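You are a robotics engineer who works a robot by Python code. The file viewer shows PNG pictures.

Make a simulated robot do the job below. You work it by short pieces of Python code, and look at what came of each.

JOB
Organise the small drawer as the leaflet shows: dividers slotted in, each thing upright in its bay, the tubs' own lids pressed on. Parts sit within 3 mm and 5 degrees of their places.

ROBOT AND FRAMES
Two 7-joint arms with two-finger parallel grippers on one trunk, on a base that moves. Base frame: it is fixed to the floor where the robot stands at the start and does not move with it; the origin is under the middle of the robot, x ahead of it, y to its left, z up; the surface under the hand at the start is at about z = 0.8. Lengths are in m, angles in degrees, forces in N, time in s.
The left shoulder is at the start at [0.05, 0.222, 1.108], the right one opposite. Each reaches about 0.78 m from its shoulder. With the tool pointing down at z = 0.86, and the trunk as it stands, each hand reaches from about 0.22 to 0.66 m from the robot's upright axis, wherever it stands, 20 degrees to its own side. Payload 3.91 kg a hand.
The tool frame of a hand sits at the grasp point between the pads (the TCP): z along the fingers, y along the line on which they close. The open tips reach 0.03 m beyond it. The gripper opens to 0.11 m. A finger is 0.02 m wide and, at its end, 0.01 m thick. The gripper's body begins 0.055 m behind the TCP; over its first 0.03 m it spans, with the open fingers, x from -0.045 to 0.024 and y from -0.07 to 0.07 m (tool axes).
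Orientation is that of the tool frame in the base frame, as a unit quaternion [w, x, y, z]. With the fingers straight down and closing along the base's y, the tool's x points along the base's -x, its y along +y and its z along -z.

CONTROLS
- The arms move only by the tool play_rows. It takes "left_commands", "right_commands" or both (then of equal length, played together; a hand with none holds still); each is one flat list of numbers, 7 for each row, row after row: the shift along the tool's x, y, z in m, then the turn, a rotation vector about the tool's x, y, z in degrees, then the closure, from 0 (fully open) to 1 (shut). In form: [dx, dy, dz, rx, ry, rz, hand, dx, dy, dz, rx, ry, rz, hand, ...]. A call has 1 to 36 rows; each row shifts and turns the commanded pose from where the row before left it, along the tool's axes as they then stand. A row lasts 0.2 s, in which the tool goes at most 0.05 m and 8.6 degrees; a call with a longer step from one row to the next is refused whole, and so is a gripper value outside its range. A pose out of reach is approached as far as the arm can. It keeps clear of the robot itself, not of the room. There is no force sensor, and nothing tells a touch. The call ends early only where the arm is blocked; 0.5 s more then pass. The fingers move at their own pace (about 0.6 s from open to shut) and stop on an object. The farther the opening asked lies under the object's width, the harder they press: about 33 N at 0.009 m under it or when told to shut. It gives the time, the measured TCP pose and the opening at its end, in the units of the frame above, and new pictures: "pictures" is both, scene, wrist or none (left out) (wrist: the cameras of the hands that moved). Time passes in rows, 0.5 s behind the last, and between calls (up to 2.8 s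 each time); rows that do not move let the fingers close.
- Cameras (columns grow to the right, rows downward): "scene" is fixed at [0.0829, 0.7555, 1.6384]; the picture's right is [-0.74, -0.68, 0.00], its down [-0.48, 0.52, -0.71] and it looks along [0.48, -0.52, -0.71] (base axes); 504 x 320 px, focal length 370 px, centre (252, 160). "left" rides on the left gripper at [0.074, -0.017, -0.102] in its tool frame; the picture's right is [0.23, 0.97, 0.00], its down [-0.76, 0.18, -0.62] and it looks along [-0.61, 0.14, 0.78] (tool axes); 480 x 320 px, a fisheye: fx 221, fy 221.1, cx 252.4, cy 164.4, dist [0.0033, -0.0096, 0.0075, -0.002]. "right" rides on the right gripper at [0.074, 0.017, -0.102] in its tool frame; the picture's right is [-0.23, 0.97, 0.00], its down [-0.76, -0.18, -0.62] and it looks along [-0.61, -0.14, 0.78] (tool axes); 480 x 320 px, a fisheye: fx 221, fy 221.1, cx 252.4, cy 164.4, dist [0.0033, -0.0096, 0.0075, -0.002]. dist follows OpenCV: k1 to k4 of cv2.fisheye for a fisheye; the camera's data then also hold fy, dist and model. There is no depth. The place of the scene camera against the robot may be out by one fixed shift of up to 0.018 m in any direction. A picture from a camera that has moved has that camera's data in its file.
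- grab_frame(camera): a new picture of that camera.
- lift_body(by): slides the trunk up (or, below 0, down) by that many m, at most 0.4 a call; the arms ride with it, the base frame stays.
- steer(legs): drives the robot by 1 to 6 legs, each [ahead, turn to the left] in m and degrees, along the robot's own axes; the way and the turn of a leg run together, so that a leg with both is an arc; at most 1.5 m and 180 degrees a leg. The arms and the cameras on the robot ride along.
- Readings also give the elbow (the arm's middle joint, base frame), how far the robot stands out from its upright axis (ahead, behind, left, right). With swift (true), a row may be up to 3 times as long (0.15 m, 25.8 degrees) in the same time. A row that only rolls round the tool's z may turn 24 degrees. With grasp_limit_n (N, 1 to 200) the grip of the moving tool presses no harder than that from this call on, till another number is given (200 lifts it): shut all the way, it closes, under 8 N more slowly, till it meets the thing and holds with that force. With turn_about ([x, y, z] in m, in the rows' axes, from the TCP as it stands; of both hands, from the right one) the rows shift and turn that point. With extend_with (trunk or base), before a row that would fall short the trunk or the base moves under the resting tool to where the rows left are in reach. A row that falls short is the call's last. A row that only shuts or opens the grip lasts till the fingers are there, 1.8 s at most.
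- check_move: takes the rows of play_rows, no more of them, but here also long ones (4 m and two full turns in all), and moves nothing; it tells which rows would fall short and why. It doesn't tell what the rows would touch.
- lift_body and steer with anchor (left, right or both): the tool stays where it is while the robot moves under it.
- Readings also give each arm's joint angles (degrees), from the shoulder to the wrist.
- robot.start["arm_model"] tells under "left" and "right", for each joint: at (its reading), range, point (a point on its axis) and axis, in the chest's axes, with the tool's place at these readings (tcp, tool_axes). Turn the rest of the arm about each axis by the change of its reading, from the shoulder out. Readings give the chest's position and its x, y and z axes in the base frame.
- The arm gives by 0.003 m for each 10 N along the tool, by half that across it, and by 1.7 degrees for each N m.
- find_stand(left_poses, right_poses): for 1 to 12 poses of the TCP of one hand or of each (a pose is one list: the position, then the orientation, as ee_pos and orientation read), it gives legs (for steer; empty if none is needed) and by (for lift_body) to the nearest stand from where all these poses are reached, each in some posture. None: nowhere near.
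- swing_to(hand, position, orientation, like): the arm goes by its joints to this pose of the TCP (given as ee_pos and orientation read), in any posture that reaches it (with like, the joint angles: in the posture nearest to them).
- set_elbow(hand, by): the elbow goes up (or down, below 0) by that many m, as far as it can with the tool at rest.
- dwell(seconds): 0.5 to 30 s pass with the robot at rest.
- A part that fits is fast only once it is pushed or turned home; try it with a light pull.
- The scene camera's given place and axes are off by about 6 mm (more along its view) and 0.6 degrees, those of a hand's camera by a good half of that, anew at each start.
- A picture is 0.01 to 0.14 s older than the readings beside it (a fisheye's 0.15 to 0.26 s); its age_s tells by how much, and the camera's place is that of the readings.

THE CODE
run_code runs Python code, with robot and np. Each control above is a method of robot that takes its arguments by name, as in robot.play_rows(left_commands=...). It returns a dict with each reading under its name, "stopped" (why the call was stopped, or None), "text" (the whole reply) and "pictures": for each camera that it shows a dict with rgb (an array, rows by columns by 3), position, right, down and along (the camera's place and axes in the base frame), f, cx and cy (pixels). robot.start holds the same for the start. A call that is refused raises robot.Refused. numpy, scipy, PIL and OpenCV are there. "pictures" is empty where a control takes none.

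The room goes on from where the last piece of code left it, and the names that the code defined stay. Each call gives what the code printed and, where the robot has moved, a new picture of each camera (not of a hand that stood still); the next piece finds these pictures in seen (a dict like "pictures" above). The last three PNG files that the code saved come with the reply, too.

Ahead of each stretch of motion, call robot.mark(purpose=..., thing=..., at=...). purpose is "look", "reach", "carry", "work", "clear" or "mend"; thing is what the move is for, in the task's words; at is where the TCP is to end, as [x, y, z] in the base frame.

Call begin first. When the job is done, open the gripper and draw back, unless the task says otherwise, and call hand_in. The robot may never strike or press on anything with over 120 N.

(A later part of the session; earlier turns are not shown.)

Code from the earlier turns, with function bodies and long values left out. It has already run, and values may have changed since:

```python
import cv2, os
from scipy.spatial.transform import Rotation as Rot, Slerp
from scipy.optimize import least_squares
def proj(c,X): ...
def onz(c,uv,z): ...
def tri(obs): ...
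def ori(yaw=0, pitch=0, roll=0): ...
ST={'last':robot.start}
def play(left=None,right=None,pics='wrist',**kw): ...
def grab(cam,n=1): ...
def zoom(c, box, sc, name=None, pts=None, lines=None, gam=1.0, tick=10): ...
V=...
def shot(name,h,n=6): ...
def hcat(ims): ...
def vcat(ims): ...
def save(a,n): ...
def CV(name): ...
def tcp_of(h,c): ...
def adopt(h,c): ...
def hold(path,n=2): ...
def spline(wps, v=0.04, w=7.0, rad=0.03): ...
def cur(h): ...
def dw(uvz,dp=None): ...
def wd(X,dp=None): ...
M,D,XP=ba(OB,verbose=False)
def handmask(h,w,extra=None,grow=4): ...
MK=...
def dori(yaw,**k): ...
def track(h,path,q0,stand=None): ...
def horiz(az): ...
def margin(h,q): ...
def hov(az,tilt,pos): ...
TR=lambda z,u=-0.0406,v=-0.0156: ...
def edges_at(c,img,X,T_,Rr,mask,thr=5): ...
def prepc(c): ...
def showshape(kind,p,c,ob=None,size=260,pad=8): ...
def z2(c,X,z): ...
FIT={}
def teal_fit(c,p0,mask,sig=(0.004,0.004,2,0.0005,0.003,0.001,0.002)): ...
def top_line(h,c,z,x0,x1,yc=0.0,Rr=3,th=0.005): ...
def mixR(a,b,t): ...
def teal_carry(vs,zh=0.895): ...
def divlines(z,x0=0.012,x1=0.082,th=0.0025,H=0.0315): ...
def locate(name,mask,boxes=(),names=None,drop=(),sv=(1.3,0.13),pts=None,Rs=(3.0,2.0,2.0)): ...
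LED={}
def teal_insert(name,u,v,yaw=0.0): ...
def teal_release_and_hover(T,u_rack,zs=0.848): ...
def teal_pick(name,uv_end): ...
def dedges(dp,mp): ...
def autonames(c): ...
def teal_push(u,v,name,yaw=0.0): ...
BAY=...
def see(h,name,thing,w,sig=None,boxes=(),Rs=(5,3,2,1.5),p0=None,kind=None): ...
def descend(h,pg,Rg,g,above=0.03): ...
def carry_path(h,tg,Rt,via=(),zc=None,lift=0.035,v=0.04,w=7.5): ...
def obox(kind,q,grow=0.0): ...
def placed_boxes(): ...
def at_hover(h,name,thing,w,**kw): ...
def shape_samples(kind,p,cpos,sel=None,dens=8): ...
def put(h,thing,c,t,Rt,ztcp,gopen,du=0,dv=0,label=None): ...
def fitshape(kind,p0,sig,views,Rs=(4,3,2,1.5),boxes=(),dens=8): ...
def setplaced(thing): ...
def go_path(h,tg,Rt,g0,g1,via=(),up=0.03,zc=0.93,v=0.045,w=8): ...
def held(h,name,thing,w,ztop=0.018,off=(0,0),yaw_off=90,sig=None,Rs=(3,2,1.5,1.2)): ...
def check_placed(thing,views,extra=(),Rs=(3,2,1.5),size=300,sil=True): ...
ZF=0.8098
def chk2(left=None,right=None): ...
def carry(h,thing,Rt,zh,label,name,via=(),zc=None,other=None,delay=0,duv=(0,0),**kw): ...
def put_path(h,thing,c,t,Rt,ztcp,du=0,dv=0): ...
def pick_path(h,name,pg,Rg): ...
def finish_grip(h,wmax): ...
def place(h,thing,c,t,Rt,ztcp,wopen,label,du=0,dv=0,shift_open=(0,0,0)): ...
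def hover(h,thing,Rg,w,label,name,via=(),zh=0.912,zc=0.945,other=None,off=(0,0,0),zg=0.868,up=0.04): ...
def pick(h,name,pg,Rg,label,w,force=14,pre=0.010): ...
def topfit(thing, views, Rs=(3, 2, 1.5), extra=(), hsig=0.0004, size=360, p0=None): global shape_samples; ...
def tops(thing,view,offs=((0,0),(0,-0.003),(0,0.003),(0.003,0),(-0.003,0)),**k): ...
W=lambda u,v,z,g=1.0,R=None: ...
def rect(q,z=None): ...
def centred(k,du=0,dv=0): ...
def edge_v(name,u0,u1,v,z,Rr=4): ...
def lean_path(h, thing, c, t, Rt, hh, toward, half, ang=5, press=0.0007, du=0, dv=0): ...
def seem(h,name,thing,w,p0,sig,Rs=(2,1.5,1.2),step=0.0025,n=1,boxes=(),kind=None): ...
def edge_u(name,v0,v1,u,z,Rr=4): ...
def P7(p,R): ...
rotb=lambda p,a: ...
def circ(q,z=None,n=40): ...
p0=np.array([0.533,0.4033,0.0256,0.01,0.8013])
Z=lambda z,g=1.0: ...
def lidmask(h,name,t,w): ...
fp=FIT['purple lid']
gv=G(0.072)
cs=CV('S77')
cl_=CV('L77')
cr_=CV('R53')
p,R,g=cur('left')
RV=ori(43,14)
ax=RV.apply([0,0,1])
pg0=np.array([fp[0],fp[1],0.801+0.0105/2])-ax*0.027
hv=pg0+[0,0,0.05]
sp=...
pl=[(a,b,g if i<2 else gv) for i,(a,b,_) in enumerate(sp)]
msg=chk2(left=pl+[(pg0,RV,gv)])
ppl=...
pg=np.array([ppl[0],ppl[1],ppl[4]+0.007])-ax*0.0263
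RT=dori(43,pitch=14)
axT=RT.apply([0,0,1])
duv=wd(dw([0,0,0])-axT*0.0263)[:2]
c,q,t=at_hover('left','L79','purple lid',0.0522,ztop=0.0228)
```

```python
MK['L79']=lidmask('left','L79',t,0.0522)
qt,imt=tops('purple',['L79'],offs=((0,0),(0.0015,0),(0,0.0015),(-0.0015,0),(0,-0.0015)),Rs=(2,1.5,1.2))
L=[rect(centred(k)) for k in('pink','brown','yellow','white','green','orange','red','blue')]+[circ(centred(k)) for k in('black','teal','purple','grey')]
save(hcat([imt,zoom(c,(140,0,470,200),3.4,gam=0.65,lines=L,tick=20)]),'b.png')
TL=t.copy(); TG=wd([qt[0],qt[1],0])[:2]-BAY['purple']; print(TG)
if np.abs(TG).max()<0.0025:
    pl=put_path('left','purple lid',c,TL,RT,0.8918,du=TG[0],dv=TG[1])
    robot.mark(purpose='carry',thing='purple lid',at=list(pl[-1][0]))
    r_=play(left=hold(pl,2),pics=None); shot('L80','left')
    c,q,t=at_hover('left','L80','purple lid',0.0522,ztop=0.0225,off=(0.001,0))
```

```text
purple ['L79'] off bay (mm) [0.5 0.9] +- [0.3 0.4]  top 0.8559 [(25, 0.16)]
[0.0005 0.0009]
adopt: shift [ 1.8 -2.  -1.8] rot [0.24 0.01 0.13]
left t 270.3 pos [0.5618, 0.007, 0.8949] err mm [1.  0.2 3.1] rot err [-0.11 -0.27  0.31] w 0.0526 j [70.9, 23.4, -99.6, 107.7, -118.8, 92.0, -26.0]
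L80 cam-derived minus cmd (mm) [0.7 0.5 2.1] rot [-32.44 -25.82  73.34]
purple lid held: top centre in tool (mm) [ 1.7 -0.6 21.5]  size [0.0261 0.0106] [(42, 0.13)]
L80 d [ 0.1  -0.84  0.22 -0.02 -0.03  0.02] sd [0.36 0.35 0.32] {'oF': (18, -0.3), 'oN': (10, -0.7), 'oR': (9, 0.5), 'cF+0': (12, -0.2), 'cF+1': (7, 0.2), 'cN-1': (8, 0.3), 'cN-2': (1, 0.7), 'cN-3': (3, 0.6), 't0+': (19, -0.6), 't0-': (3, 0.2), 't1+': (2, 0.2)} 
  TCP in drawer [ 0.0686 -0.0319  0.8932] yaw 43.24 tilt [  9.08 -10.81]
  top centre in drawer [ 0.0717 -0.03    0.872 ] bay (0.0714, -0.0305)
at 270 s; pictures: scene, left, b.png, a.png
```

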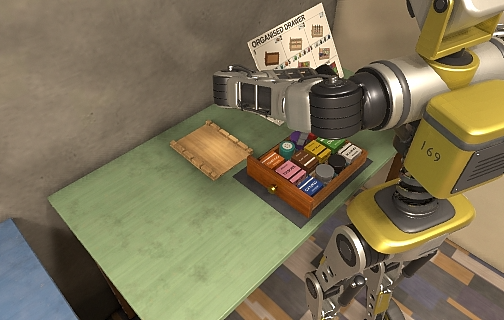

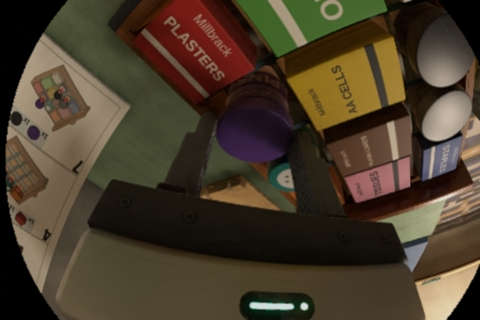

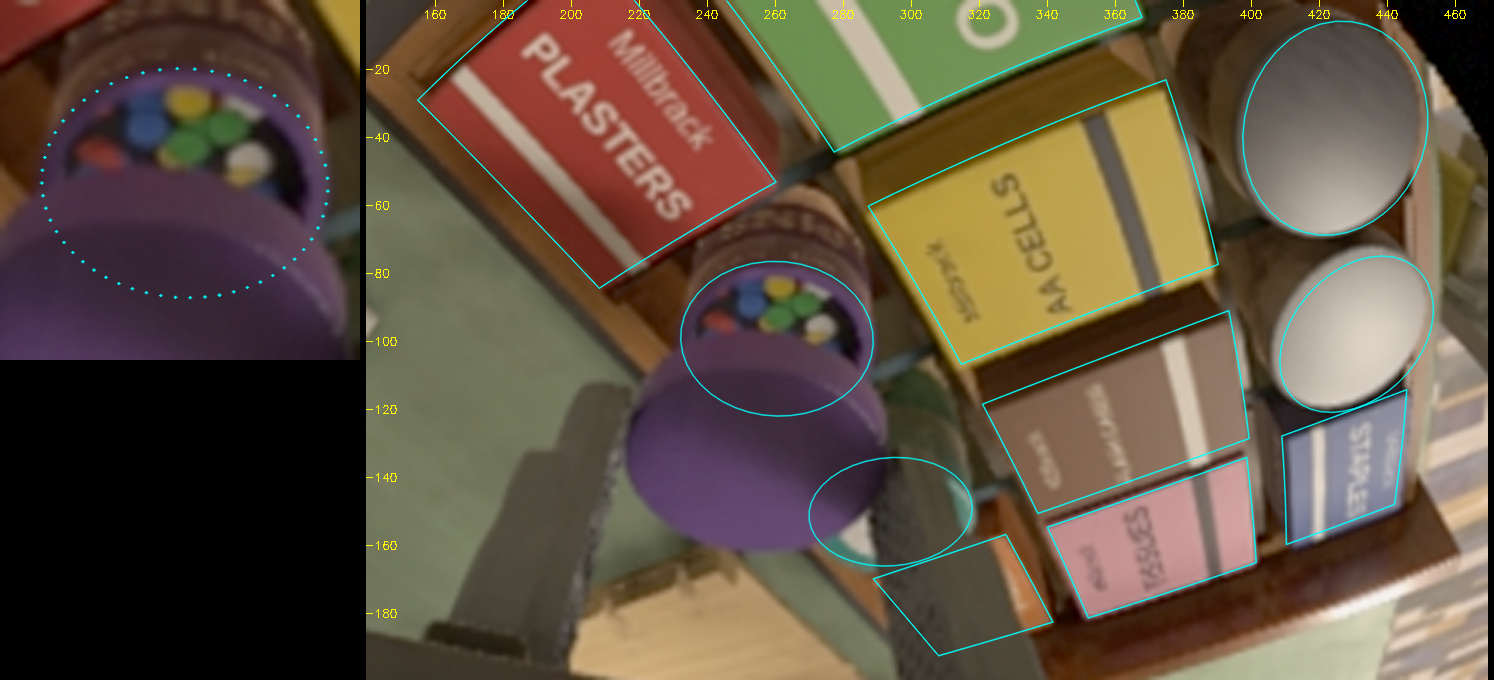

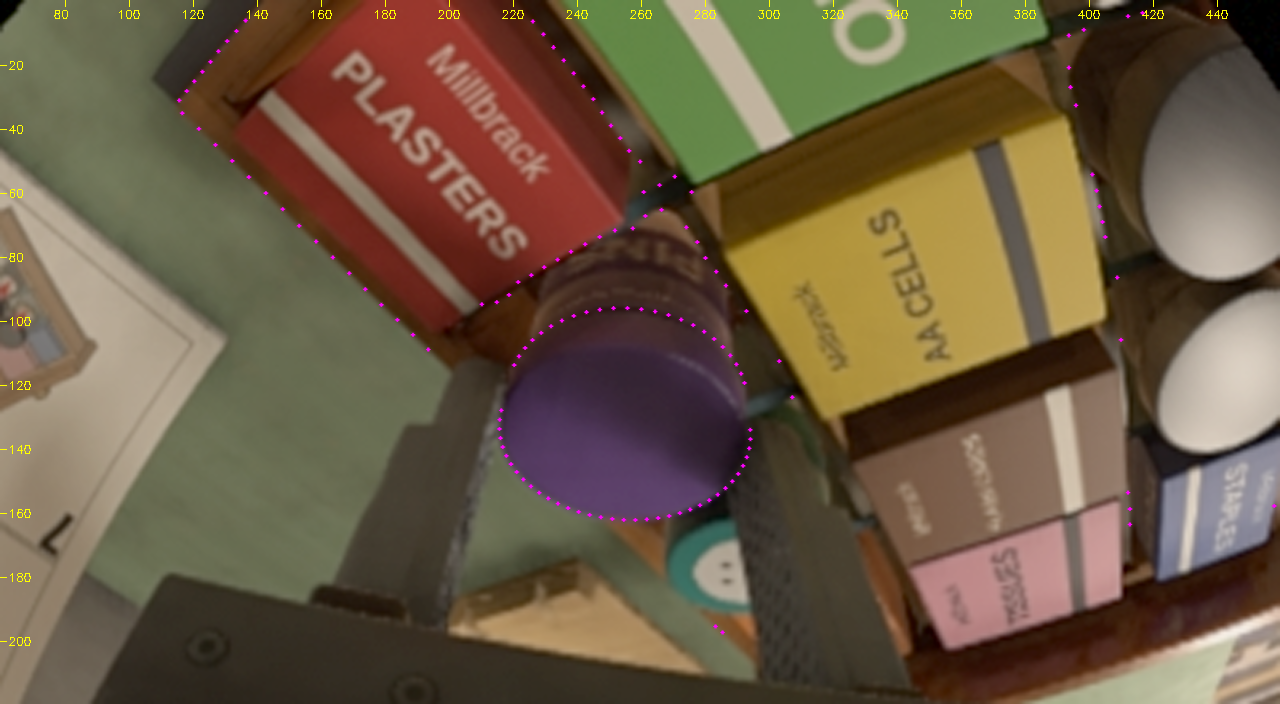

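```python
TL=(TL+t)/2
adopt('left',c); p,R,g=cur('left'); Rt=RT; xy=(dw([BAY['purple'][0]+0.0005,BAY['purple'][1]+0.0007,0])-Rt.apply(TL))[:2]; print((xy-p[:2])*1000)
robot.mark(purpose='work',thing='purple lid',at=list(Z(0.884)[0]))
r_=play(left=[Z(0.890),Z(0.886),Z(0.882),Z(0.878),Z(0.8745)],pics=None); shot('L81','left')
c,q,t=at_hover('left','L81','purple lid',0.0522,ztop=0.0205,off=(0.0015,0))
```

```text
adopt: shift [0.5 0.3 1.4] rot [-0.1  -0.24  0.18]
[-0.1243 -0.1623]
left t 271.7 pos [0.5625, 0.0044, 0.8826] err mm [ 1.3 -2.5  8.1] rot err [ 0.28 -0.46 -0.29] w 0.0527 j [69.9, 22.4, -100.6, 105.8, -119.9, 91.2, -26.6]
L81 cam-derived minus cmd (mm) [-0.9 -1.8  6.5] rot [-32.83 -26.35  73.76]
purple lid held: top centre in tool (mm) [-0.3 -0.3 21.4]  size [0.0259 0.0103] [(38, 0.45)]
L81 d [-0.13  1.3  -1.05 -0.02  0.06  0.03] sd [0.33 0.31 0.3 ] {'oF': (16, -0.1), 'oN': (9, -0.7), 'oR': (12, 0.2), 'cF+0': (14, 0.0), 'cF+1': (8, 0.3), 'cN-1': (3, 0.5), 'cN-2': (2, -0.1), 'cN-3': (3, -1.4), 't0+': (10, -0.4), 't0-': (5, -0.1), 't1+': (1, 0.8)} 
  TCP in drawer [ 0.0685 -0.0336  0.8837] yaw 42.74 tilt [  9.57 -11.06]
  top centre in drawer [ 0.0729 -0.0299  0.8631] bay (0.0714, -0.0305)
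at 272 s; pictures: scene, left, a.png
```

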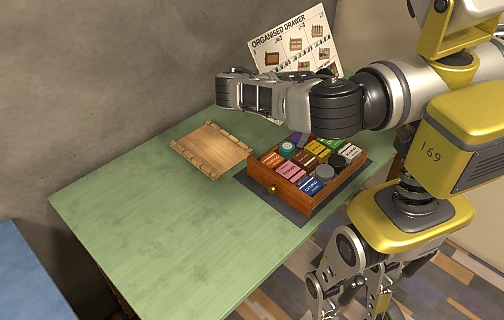

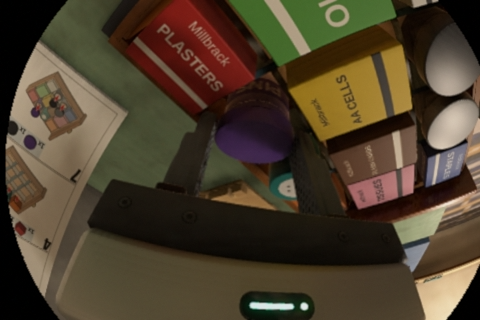

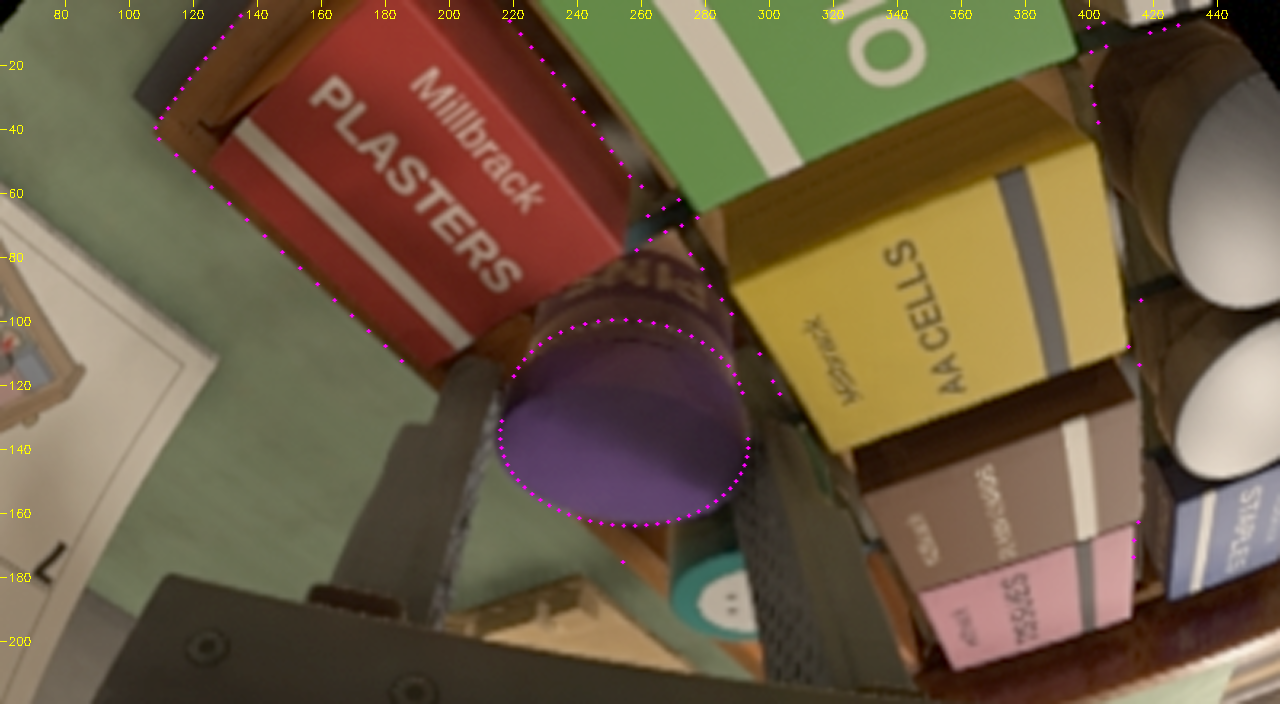

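```python
S=grab('scene',8); V['S81']=('scene',S)
save(vcat([hcat([zoom(CV(n),(200,60,310,175),5.5,gam=0.55) for n in('L80','L81')]),zoom(CV('S81'),(270,115,340,165),12,gam=0.7)]),'a.png')
```

```text
at 272 s; pictures: a.png
```

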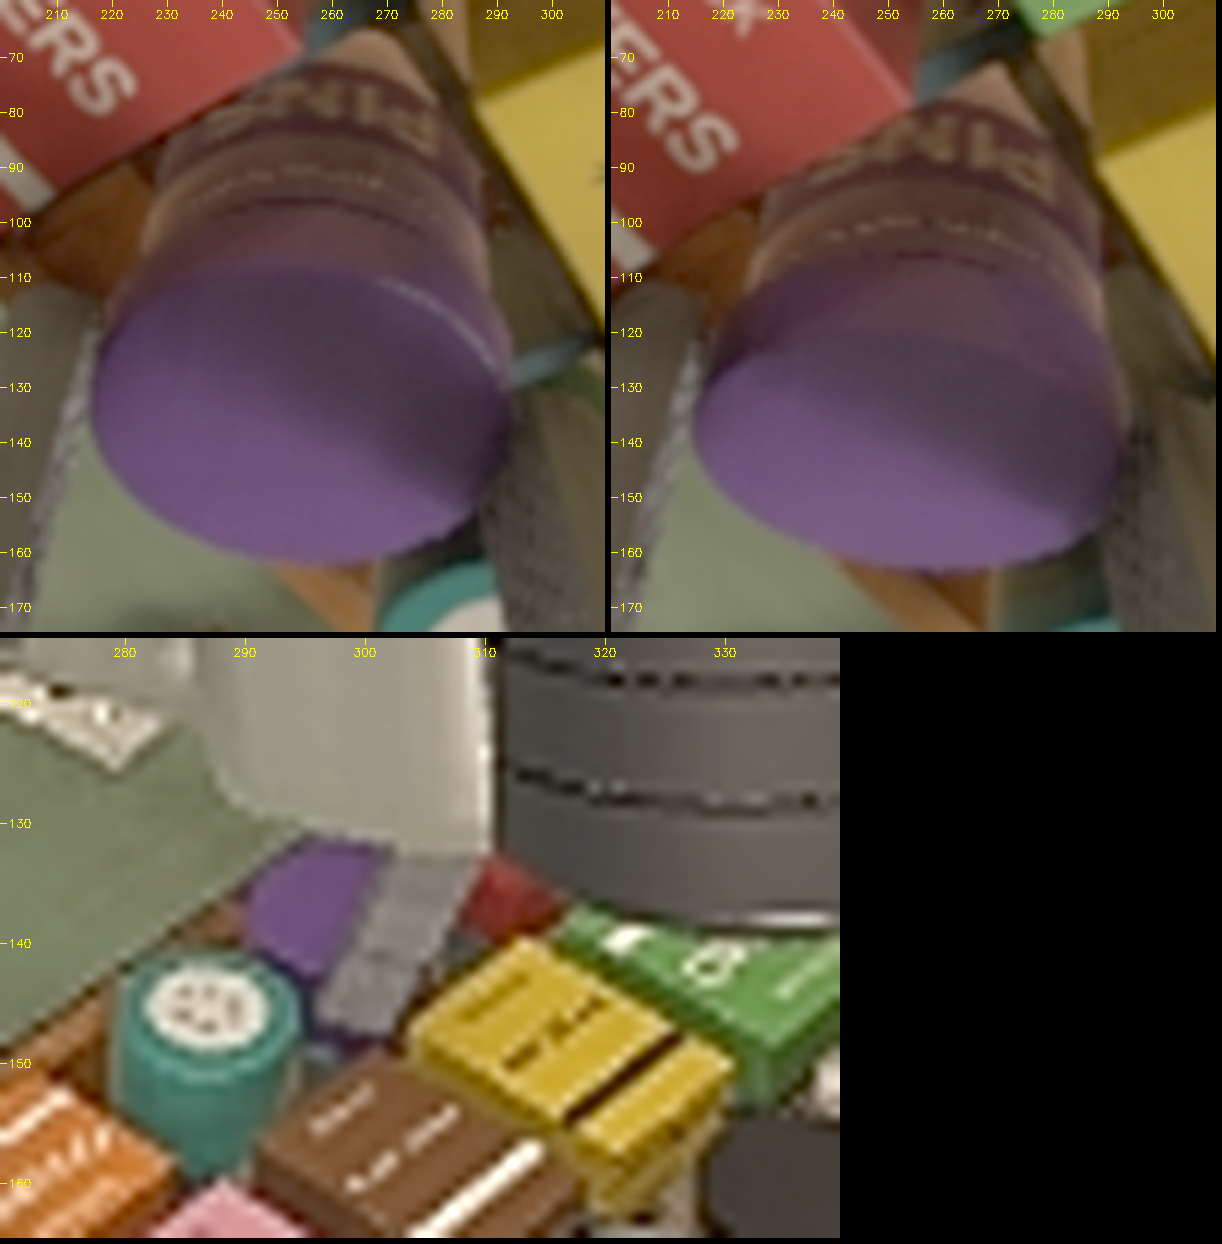

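```python
def fitlid(views,p0,sig,r=0.026,h=0.0105,parts=('top','side'),Rs=(3,2,1.5,1.2),masks=None,boxes=()):
    # p=[x,y,ztop,tiltx,tilty(deg)] ; top rim all round plus the bottom rim on the camera's side
    p0=np.array(p0,float); sig=np.array(sig,float); fr=sig>0; x=np.zeros(fr.sum()); an=np.linspace(0,2*np.pi,56,endpoint=False)
    cs_=[CV(v) for v in views]; imgs=[prepc(c) for c in cs_]
    def pp(x): p=p0.copy(); p[fr]+=x*sig[fr]; return p
    def pts(p,sel):
        R=Rot.from_rotvec(np.radians([p[3],p[4],0])); a=an[sel[0]]; 
        X=np.c_[r*np.cos(a),r*np.sin(a),-h*sel[1]]; return p[:3]+R.apply(X),R.apply(np.c_[-np.sin(a),np.cos(a),0*a])
    for Rr in Rs:
        ob=[]
        for k,(c,img) in enumerate(zip(cs_,imgs)):
            p=pp(x); R=Rot.from_rotvec(np.radians([p[3],p[4],0])); o_=R.inv().apply(c['position']-p[:3]); face=(np.cos(an)*o_[0]+np.sin(an)*o_[1])>r
            it=np.where(~face)[0] if 'near' not in parts else np.arange(len(an)); ib=np.where(face)[0] if 'side' in parts else np.zeros(0,int)
            sel=(np.r_[it,ib],np.r_[np.zeros(len(it)),np.ones(len(ib))]); X,T_=pts(p,sel)
            idx,o=edges_at(c,img,X,T_,Rr,None if masks is None else masks[k]); ob.append((sel,idx,o))
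        fs=max(1.5,Rr*0.8)
        def f(x,rep=False):
            out=[((proj(c,pts(pp(x),sel)[0][idx])-o[:,:2])*o[:,2:]).sum(1)/0.5 if len(idx) else np.zeros(0) for c,(sel,idx,o) in zip(cs_,ob)]
            if rep: return out
            rr=np.concatenate(out); return np.r_[0.6*np.sign(rr)*fs*np.sqrt(np.log1p((rr/fs)**2)),x]
        r_=least_squares(f,x); x=r_.x
    p=pp(x); sd=np.zeros(5); sd[fr]=np.sqrt(np.diag(np.linalg.inv(r_.jac.T@r_.jac)))*sig[fr]; ims=[]
    for c,(sel,idx,o) in zip(cs_,ob):
        uv=proj(c,pts(p,sel)[0]); m=(uv.min(0)+uv.max(0))/2; rad=int((uv.max(0)-uv.min(0)).max()/2+8); H,W_=c['rgb'].shape[:2]
        x0=int(np.clip(m[0]-rad,0,W_-2*rad)); y0=int(np.clip(m[1]-rad,0,H-2*rad)); sc=300/(2*rad); a=zoom(c,(x0,y0,x0+2*rad,y0+2*rad),sc,gam=0.6,tick=0)
        for u_ in (uv-[x0,y0]+0.5)*sc-0.5: cv2.circle(a,(int(u_[0]*16),int(u_[1]*16)),14,(0,255,255),-1,cv2.LINE_AA,4)
        ims.append(a)
    return p,sd,ims,[(len(e),round(float(np.median(np.abs(e))*0.5),2)) if len(e) else 0 for e in f(x,True)]
rows=[]
ca=RT.apply([0,1,0])
for v,tl,z in(('L80',0,0.872),('L81',11.5,0.8625)):
    rv=-ca*tl if (Rot.from_rotvec(np.radians(-ca*10)).apply(RT.apply([1,0,0]))[2]>RT.apply([1,0,0])[2]) else ca*tl
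    p,sd,ims,qq=fitlid([v],np.r_[dw([0.0724,-0.029,z]),rv[:2]],[0.003,0.003,0.002,4,4],parts=('top','side','near'),masks=[MK[v]])
    print(v,wd(p[:3]).round(4),p[3:].round(1),(sd*[1000,1000,1000,1,1]).round(1),qq); rows+=ims
out=[hcat(rows)]
for k in('black','grey'):
    vs=['L76','L77','L79','L80']
    for z in(0.863,0.860):
        p,sd,ims,qq=fitlid(vs,np.r_[dw([*BAY[k],z]),0,0],[0.003,0.003,0.003,0,0],parts=('top','near'),masks=[MK[v] for v in vs])
        print(k,z,((wd(p[:3])[:2]-BAY[k])*1000).round(1),p[2].round(4),(sd*1000).round(1),qq)
    out.append(hcat(ims))
save(vcat(out),'a.png')
```

```text
L80 [ 0.072  -0.0301  0.8722] [0.3 1.1] [0.4 0.5 0.7 0.7 0.7] [(50, 0.11)]
L81 [ 0.0735 -0.0288  0.8649] [-5.   5.4] [0.6 0.8 1.1 0.8 1.1] [(32, 0.14)]
black 0.863 [ 1.3 -0.1] 0.8629 [0.1 0.1 0.2 0.  0. ] [(52, 0.48), (54, 0.39), (47, 0.21), (33, 0.07)]
black 0.86 [ 1.3 -0.1] 0.8629 [0.1 0.1 0.2 0.  0. ] [(52, 0.49), (54, 0.4), (47, 0.21), (33, 0.08)]
grey 0.863 [ 2.2 -2.7] 0.8631 [0.1 0.2 0.2 0.  0. ] [(31, 0.27), (28, 0.22), (56, 0.29), (56, 0.31)]
grey 0.86 [ 2.2 -2.7] 0.863 [0.1 0.2 0.2 0.  0. ] [(31, 0.26), (28, 0.23), (56, 0.28), (56, 0.32)]
at 272 s; pictures: a.png
```

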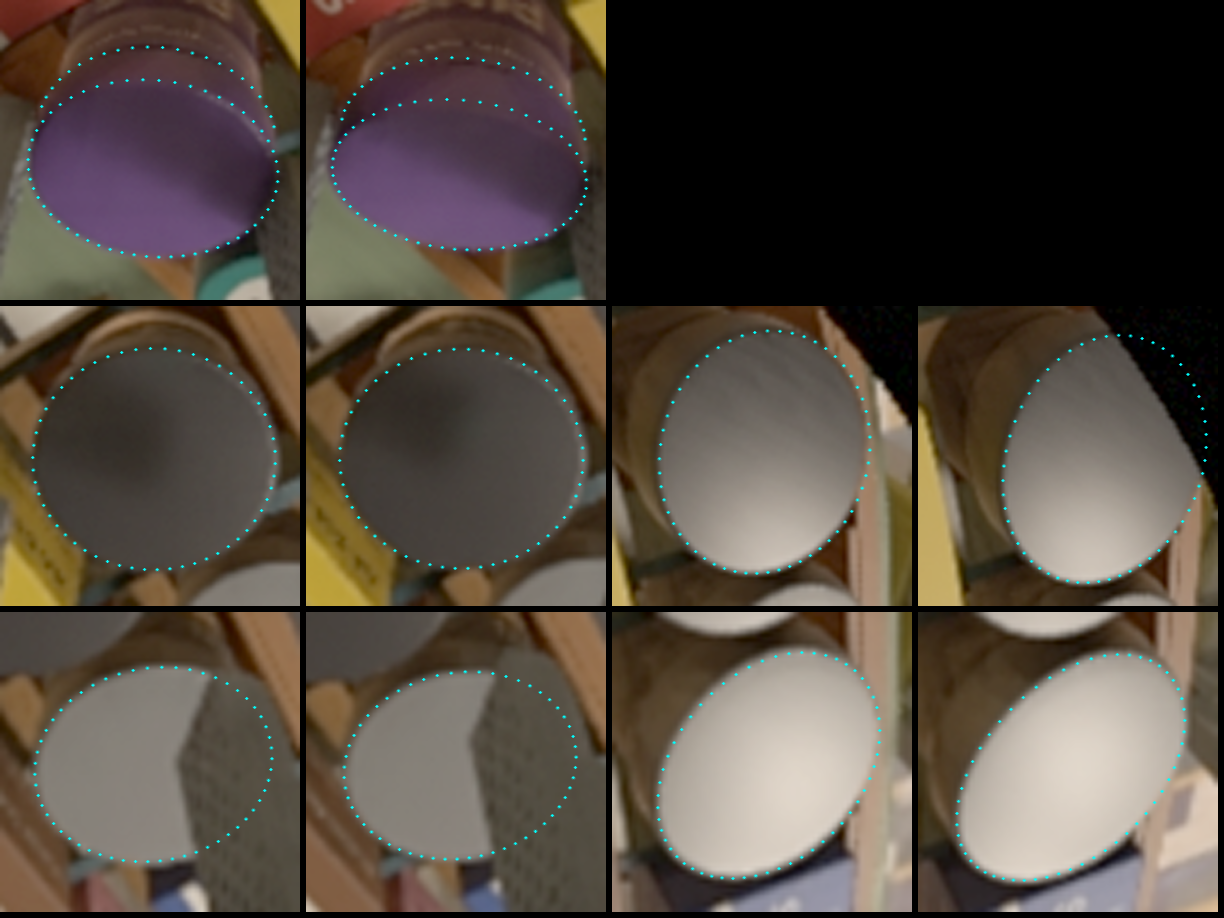

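```python
qp=centred('purple',0.0005,0.0009)
ims=[]
for n in('L79','L80','L81'):
    ims.append(zoom(CV(n),(215,45,305,135),4.6,gam=0.5,lines=[circ(qp,ZF),circ(qp,0.856)]))
ims2=[zoom(CV(n),(215,45,305,135),4.6,gam=0.5) for n in('L79','L80','L81')]
# unwrap the tub's side from each view
def unwrap(n,q,z0=0.808,z1=0.868):
    c=CV(n); a0=np.arctan2(*(c['position'][:2]-q[:2])[::-1]); A,Zz=np.meshgrid(np.radians(221)+np.linspace(-1.1,1.1,410),np.linspace(z1,z0,420))
    X=np.c_[q[0]+0.0233*np.cos(A.ravel()),q[1]+0.0233*np.sin(A.ravel()),Zz.ravel()]; uv=proj(c,X).astype(np.float32)
    im=cv2.remap(c['rgb'],uv[:,0].reshape(A.shape),uv[:,1].reshape(A.shape),cv2.INTER_CUBIC); im=(255*(im/255.)**0.5).astype(np.uint8)
    for z in np.arange(0.81,0.866,0.01): y=int((z1-z)/(z1-z0)*419); cv2.line(im,(0,y),(25,y),(255,255,0),1); cv2.putText(im,'%.2f'%z,(27,y+4),0,0.4,(255,255,0),1)
    return im
save(vcat([hcat(ims),hcat(ims2),hcat([unwrap(n,qp) for n in('L79','L80','L81')])]),'a.png')
```

```text
at 272 s; pictures: a.png
```

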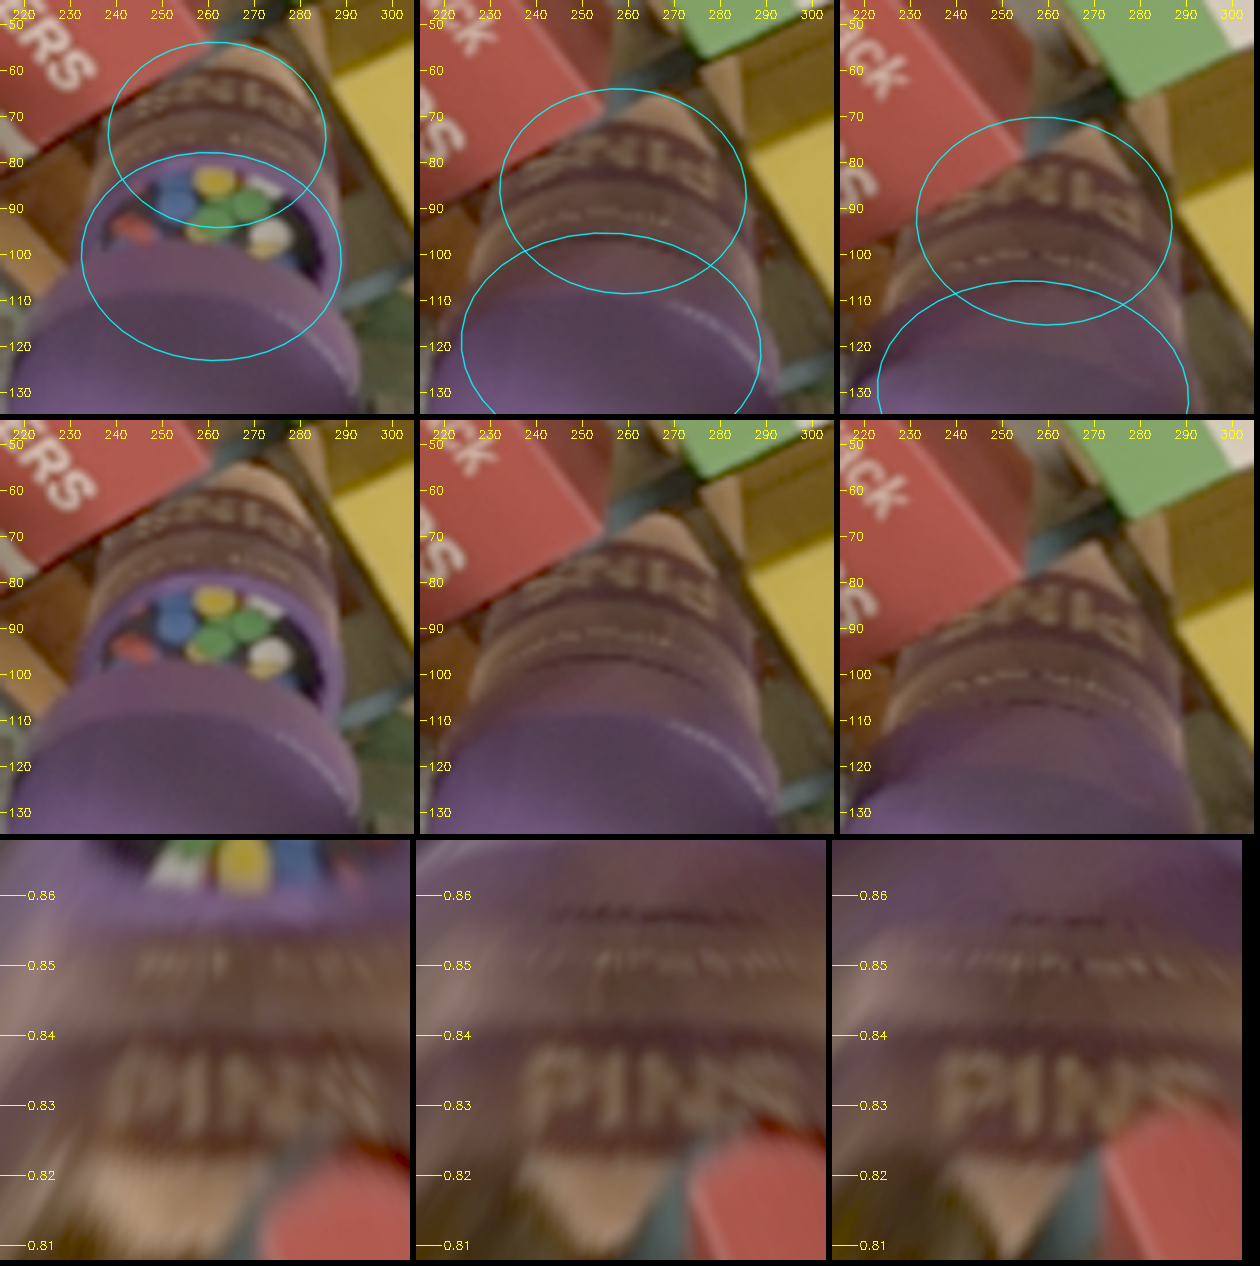

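```python
p81,sd,ims,qq=fitlid(['L81'],np.r_[dw([0.0738,-0.0285,0.8635]),-6.4,7.2],[0.002,0.002,0.001,1.5,1.5],parts=('top','side','near'),masks=[MK['L81']],Rs=(1.5,1.2)); print(wd(p81[:3]),p81[3:],qq)
pt,Ra=tcp_of('left',CV('L81')); tt=Ra.inv().apply(p81[:3]-pt); nt=Ra.inv().apply(Rot.from_rotvec(np.radians([*p81[3:],0])).apply([0,0,1])); print('lid in tool',(tt*1000).round(1),nt.round(3),np.degrees(np.arctan2(-nt[0],-nt[2])))
pit=float(np.degrees(np.arctan2(-nt[0],-nt[2]))); RT2=dori(43,pitch=pit); print(pit,RT2.apply(nt))
tgt=dw([BAY['purple'][0]+0.0005,BAY['purple'][1]+0.0008,0.870])-RT2.apply(tt)
pc,Rc0,g=cur('left')
pl=[(np.r_[pc[:2],0.882],Rc0,g),(np.r_[pc[:2],0.888],Rc0,g),((np.r_[pc[:2],0.892]+tgt)/2+[0,0,0.001],mixR(Rc0,RT2,0.5),g),(tgt+[0,0,0.001],RT2,g),(tgt,RT2,g)]
print([wd(a).round(4).tolist() for a,_,_ in pl]); msg=chk2(left=pl+[(tgt-[0,0,0.02],RT2,g)]); print(msg); save(ims[0],'b.png')
if 'every row' in msg and 18<pit<28:
    robot.mark(purpose='mend',thing='purple lid',at=list(tgt))
    r_=play(left=hold(pl,2),pics=None); shot('L82','left')
    c=locate('L82',lidmask('left','L82',tt,0.0526),boxes=placed_boxes(),names=autonames(CV('L82')))
    pt,Ra=tcp_of('left',c); mk=handmask('left',0.0526,grow=1)
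    p82,sd,ims,qq=fitlid(['L82'],np.r_[pt+Ra.apply(tt),0,0],[0.002,0.002,0.0015,3,3],parts=('top','side','near'),masks=[mk]); print(((wd(p82[:3])[:2]-BAY['purple'])*1000).round(1),p82[2:].round(4),(sd*[1000,1000,1000,1,1]).round(1),qq)
    save(hcat([ims[0],zoom(c,(200,60,310,175),5.5,gam=0.5,lines=[circ(qp,0.856)]),zoom(c,(200,60,310,175),5.5,gam=0.5)]),'a.png')
```

```text
[ 0.074  -0.0284  0.8645] [-5.4311  6.3837] [(33, 0.14)]
lid in tool [-2.4  0.  20.5] [-0.391  0.001 -0.92 ] 23.002885581491697
23.002885581491697 [-0.001   0.0011  1.    ]
[[0.0685, -0.0321, 0.882], [0.0685, -0.0321, 0.888], [0.0665, -0.0344, 0.891], [0.0645, -0.0367, 0.8889], [0.0645, -0.0367, 0.8879]]
every row is in reach
left t 273.3 pos [0.5574, 0.0015, 0.888] err mm [ 0.4 -0.9  0.1] rot err [-0.04  0.11 -0.23] w 0.0523 j [71.1, 16.8, -103.3, 104.4, -121.3, 98.4, -22.1]
L82 cam-derived minus cmd (mm) [0.  0.  0.6] rot [-32.4  -25.61  73.91]
L82 d [ 0.62 -0.49  0.78  0.06 -0.08 -0.08] sd [0.34 0.33 0.43] {'oF': (4, 0.3), 'oN': (8, 0.2), 'cF+0': (13, 0.0), 'cF+1': (2, -0.1), 'cF+2': (1, -0.5), 'cN-1': (11, 0.0), 'cN-2': (3, -0.1), 'cN-3': (3, 0.4), 't0+': (4, -0.6), 't0-': (4, 0.0), 't1+': (1, 1.1), 't1-': (1, 0.2)} 
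  TCP in drawer [ 0.0644 -0.0364  0.8873] yaw 42.79 tilt [ 14.84 -17.32]
[-0.3  0.5] [ 0.8713  0.8247 -1.7562] [0.6 0.6 0.7 0.7 0.8] [(47, 0.23)]
at 273 s; pictures: scene, left, b.png, a.png
```

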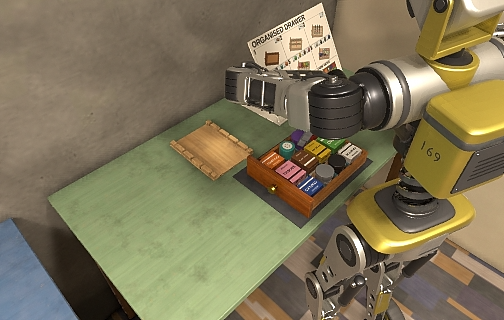

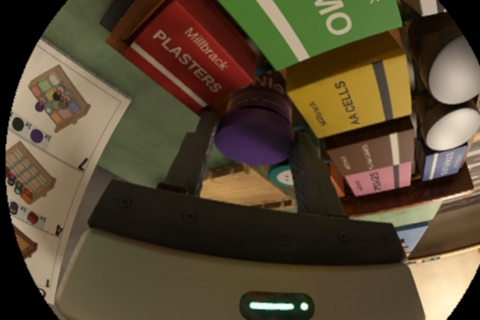

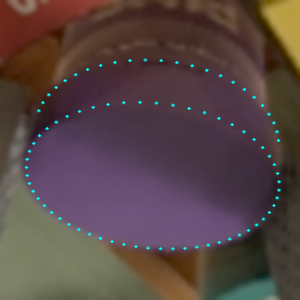

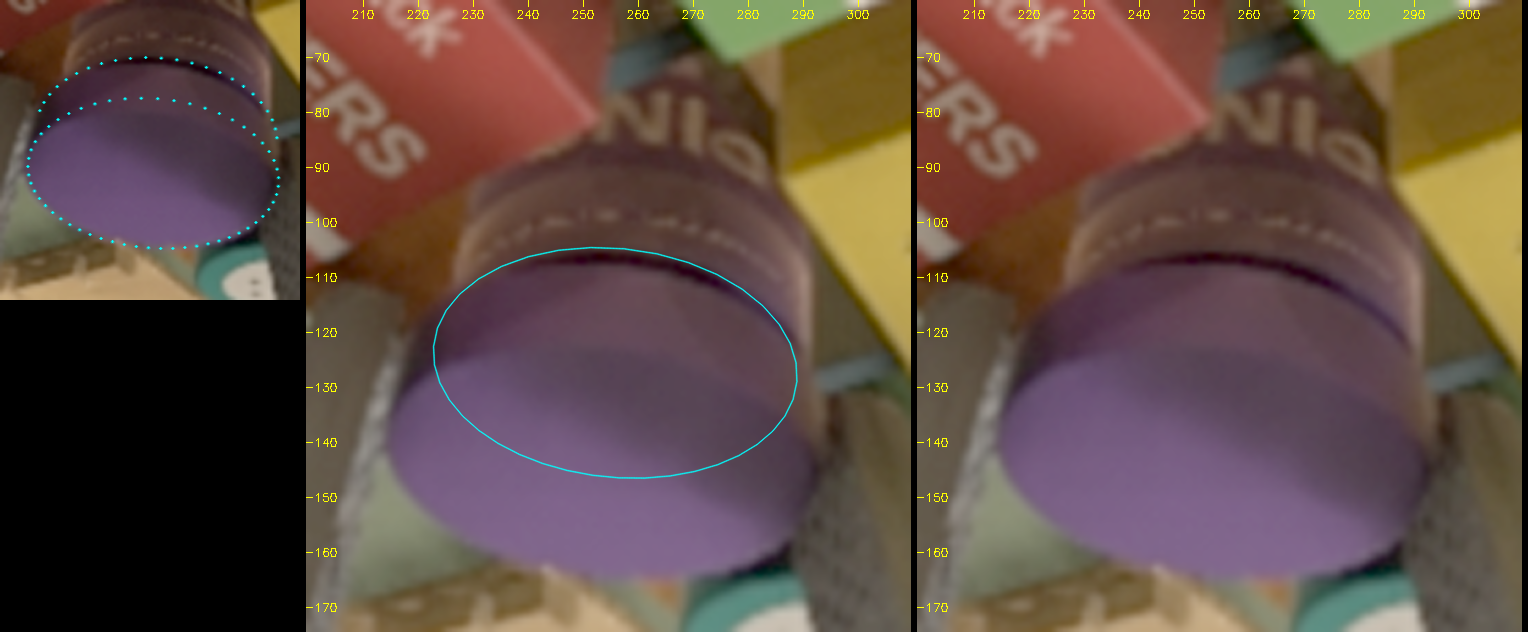

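```python
shot('L82b','left',16); D['L82b']=D['L82']; MK['L82b']=MK['L82']; c=CV('L82b')
def enh(c,box,sc,lo=None,hi=None,lines=None,tick=5):
    c2=dict(c); x0,y0,x1,y1=box; a=c['rgb'].astype(float); sub=a[y0:y1,x0:x1].reshape(-1,3); lo_=np.percentile(sub,1,0) if lo is None else lo; hi_=np.percentile(sub,85,0) if hi is None else hi
    c2['rgb']=(255*np.clip((a-lo_)/(hi_-lo_),0,1)).astype(np.uint8); return zoom(c2,box,sc,gam=0.8,lines=lines,tick=tick)
save(enh(c,(205,62,305,172),10,hi=np.array([85,60,95]),tick=5),'a.png')
S=grab('scene',10); V['S82']=('scene',S)
save(hcat([unwrap('L80',qp),unwrap('L82b',qp),zoom(CV('S82'),(278,120,322,162),10,gam=0.7)]),'b.png')
```

```text
L82b cam-derived minus cmd (mm) [0.  0.  0.6] rot [-32.4  -25.61  73.91]
at 273 s; pictures: a.png, b.png
```

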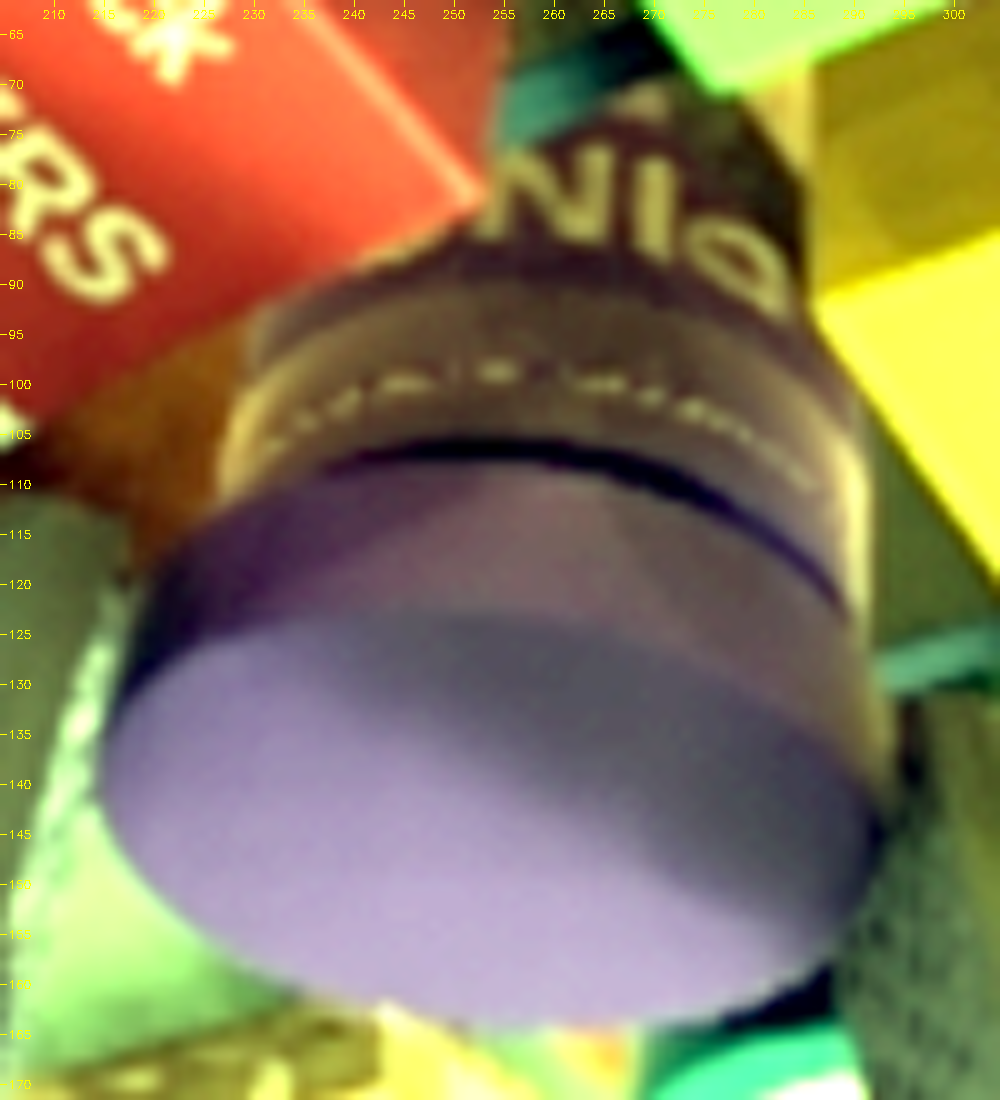

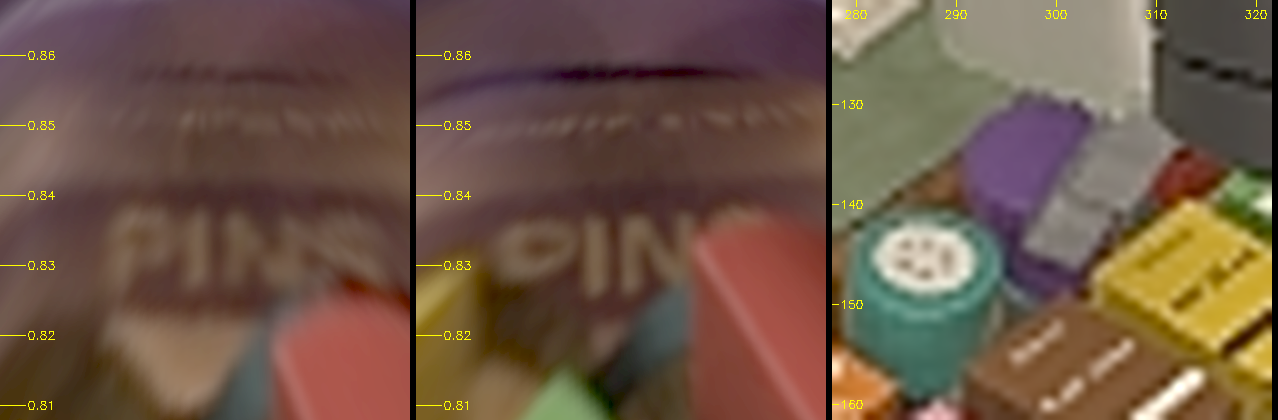

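```python
def curve_d(c,X,uv):
    P_=proj(c,X); d=[]
    for q_ in uv:
        i=np.argmin(np.linalg.norm(P_-q_,axis=1)); i=min(max(i,1),len(P_)-2); t_=P_[i+1]-P_[i-1]; t_/=np.linalg.norm(t_); d.append(t_[0]*(q_[1]-P_[i,1])-t_[1]*(q_[0]-P_[i,0]))
    return np.array(d)
def ring(p,r,hz,a0,a1,n=200):
    a=np.linspace(a0,a1,n); return p[:3]+Rot.from_rotvec(np.radians([p[3],p[4],0])).apply(np.c_[r*np.cos(a),r*np.sin(a),np.full(n,hz)])
def sil(c,p,r,sg,h0,h1):
    R=Rot.from_rotvec(np.radians([p[3],p[4],0])); o=R.inv().apply(c['position']-p[:3]); a=np.arctan2(o[1],o[0])+sg*np.arccos(r/np.hypot(*o[:2]))
    return p[:3]+R.apply(np.c_[np.full(60,r*np.cos(a)),np.full(60,r*np.sin(a)),np.linspace(h0,h1,60)])
A0=np.radians(221)
lab=np.array([(232,97.5),(240,93),(250,90),(258,89.5),(268,91.5),(278,96),(286,102)]); rim=np.array([(240,106.3),(252,105.2),(262,106),(272,109.3),(281,114.8),(288,121)])
sr=np.array([(291.6,108),(291.6,120)]); sl=np.array([(226.2,110),(227.6,103),(229.5,95)]); lb=np.array([(268,73.8)])
def ftub(p,prior):
    return np.r_[curve_d(c,ring(p,0.0233,-0.0148,A0-1.6,A0+1.6),lab)/0.6,curve_d(c,ring(p,0.0233,0,A0-1.6,A0+1.6),rim)/0.4,curve_d(c,ring(p,0.0233,-0.033,A0-1.6,A0+1.6),lb)/0.6,
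        min((curve_d(c,sil(c,p,0.0233,s_,-0.04,0.005),sr) for s_ in(1,-1)),key=lambda e:np.abs(e).sum())/0.4,min((curve_d(c,sil(c,p,0.0233,s_,-0.04,0.005),sl) for s_ in(1,-1)),key=lambda e:np.abs(e).sum())/0.4,(p-p0)/prior]
p0=np.r_[dw([0.0719,-0.0296,0.856]),0,0]
for prior in([0.005,0.005,0.005,8,8],[0.005,0.005,0.0002,0.05,0.05]):
    r_=least_squares(lambda x:ftub(p0+x*np.array(prior),np.array(prior)),np.zeros(5)); p=p0+r_.x*prior; sd=np.sqrt(np.diag(np.linalg.inv(r_.jac.T@r_.jac)))*prior
    print('tub rim centre',((wd(p[:3])[:2]-BAY['purple'])*1000).round(1),p[2:].round(4),'sd',(sd*[1e3,1e3,1e3,1,1]).round(1),'res',r_.fun[:-5].round(1))
top=np.array([(214.6,139),(217,131),(224,126),(235,123.2),(247,122.4),(260,123.6),(272,127.5),(283,133.5),(291,141),(292.6,146),(289.5,154),(284,159),(275,163),(258,164.8),(243,162.3),(228,157),(219,149)])
bot=np.array([(222,116),(230,111),(240,108.3),(252,107.6),(263,109),(273,112.5),(282,117.8)])
p0l=np.r_[dw([0.0719,-0.0296,0.870]),0,0]; prior=np.array([0.005,0.005,0.005,8,8])
r_=least_squares(lambda x:np.r_[curve_d(c,ring(p0l+x*prior,0.026,0,-0.1,6.4,400),top)/0.4,curve_d(c,ring(p0l+x*prior,0.026,-0.0105,A0-1.6,A0+1.6),bot)/0.4,x],np.zeros(5)); pl_=p0l+r_.x*prior; sd=np.sqrt(np.diag(np.linalg.inv(r_.jac.T@r_.jac)))*prior
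print('lid top centre',((wd(pl_[:3])[:2]-BAY['purple'])*1000).round(1),pl_[2:].round(4),'sd',(sd*[1e3,1e3,1e3,1,1]).round(1),'res',r_.fun[:-5].round(1))
pt,Ra=tcp_of('left',c); print('in tool',(Ra.inv().apply(pl_[:3]-pt)*1000).round(1),Ra.inv().apply(Rot.from_rotvec(np.radians([*pl_[3:],0])).apply([0,0,1])).round(3))
```

```text
tub rim centre [-2.8 -2.3] [0.8617 2.4408 0.6845] sd [0.5 0.6 1.  0.8 0.6] res [ 0.  -0.9 -0.4  0.  -0.5 -0.8 -0.1  1.1  0.1  0.5 -0.2 -1.1  0.7  0.7 -0.1 -0.6 -1.2  0.2  1.3]
tub rim centre [-0.2  1.6] [ 0.8563 -0.0021  0.0205] sd [0.2 0.2 0.2 0.  0. ] res [ 0.9 -0.3 -0.1  0.1 -0.6 -1.   0.3  2.2 -0.  -0.5 -1.9 -3.  -0.2  1.1 -4.5 -4.   1.3  1.7  1.5]
lid top centre [ 0.4 -0.2] [ 0.8723 -0.9249  3.4327] sd [0.3 0.4 0.3 0.3 0.3] res [-1.8  0.3  0.3 -1.1 -1.1 -0.5 -1.2 -1.1  1.   0.8 -1.7 -1.   0.4  1.3  0.5  1.3 -1.4  0.6  0.8  0.7  1.   1.3  0.4 -0.5]
in tool [-2.7 -0.8 17.5] [-0.439 -0.026 -0.898]
at 273 s; pictures: none, as the robot has not moved
```

```python
tt=np.array([-0.0035,-0.0004,0.0195]); RT2=dori(43,pitch=26)
tgt=dw([BAY['purple'][0],BAY['purple'][1]+0.001,0.897])-RT2.apply(tt); pc,Rc0,g=cur('left')
pl=[(pc+[0,0,0.005],Rc0,g),((pc+tgt)/2+[0,0,0.004],mixR(Rc0,RT2,0.6),g),(tgt,RT2,g)]
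msg=chk2(left=pl+[(tgt-[0,0,0.045],RT2,g)]); print(msg)
robot.mark(purpose='mend',thing='purple lid',at=list(tgt))
r_=play(left=hold(pl,2),pics=None); shot('L83','left',12)
c=locate('L83',lidmask('left','L83',tt,0.0526),boxes=placed_boxes(),names=autonames(CV('L83')))
qt,imt=tops('purple',['L83'],offs=((0,0),(0.002,0),(0,0.002),(-0.002,0),(0,-0.002),(-0.002,0.002),(-0.002,-0.002)),Rs=(2,1.5,1.2))
save(hcat([imt,enh(c,(205,50,305,172),5,hi=np.array([110,80,120]),tick=10,lines=[circ(qp,0.856)]),unwrap('L83',qt)]),'a.png')
save(zoom(c,(100,0,480,220),3.3,gam=0.7,pts=np.vstack([o[:,1:3] for o in LED['L83'].values()]),tick=20),'b.png')
```

```text
every row is in reach
left t 274.4 pos [0.5555, 0.0009, 0.9131] err mm [ 0.4 -1.1  0.1] rot err [-0.17  0.06 -0.05] w 0.0523 j [74.5, 15.3, -103.3, 106.5, -118.4, 102.4, -19.7]
L83 cam-derived minus cmd (mm) [-0.5  0.9  0.7] rot [-32.24 -25.7   73.86]
L83 d [ 0.42 -0.86  0.44  0.04 -0.23  0.03] sd [0.44 0.37 0.45] {'oF': (20, 0.2), 'oN': (8, 0.4), 'cF+0': (9, 0.0), 'cF+1': (2, -1.1), 'cF+2': (4, -0.7), 'cF+3': (5, 1.5), 'cN-1': (11, -0.1), 'cN-2': (6, 0.0), 'cN-3': (5, -0.0), 't0+': (5, -0.1), 't0-': (2, 0.4), 't1+': (1, 0.2), 't1-': (1, -1.9), 't2+': (1, 0.5)} 
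  TCP in drawer [ 0.0624 -0.0369  0.9123] yaw 42.60 tilt [ 16.63 -19.74]
purple ['L83'] off bay (mm) [-0.1  2.1] +- [0.3 0.4]  top 0.8560 [(32, 0.11)]
at 274 s; pictures: scene, left, a.png, b.png
```

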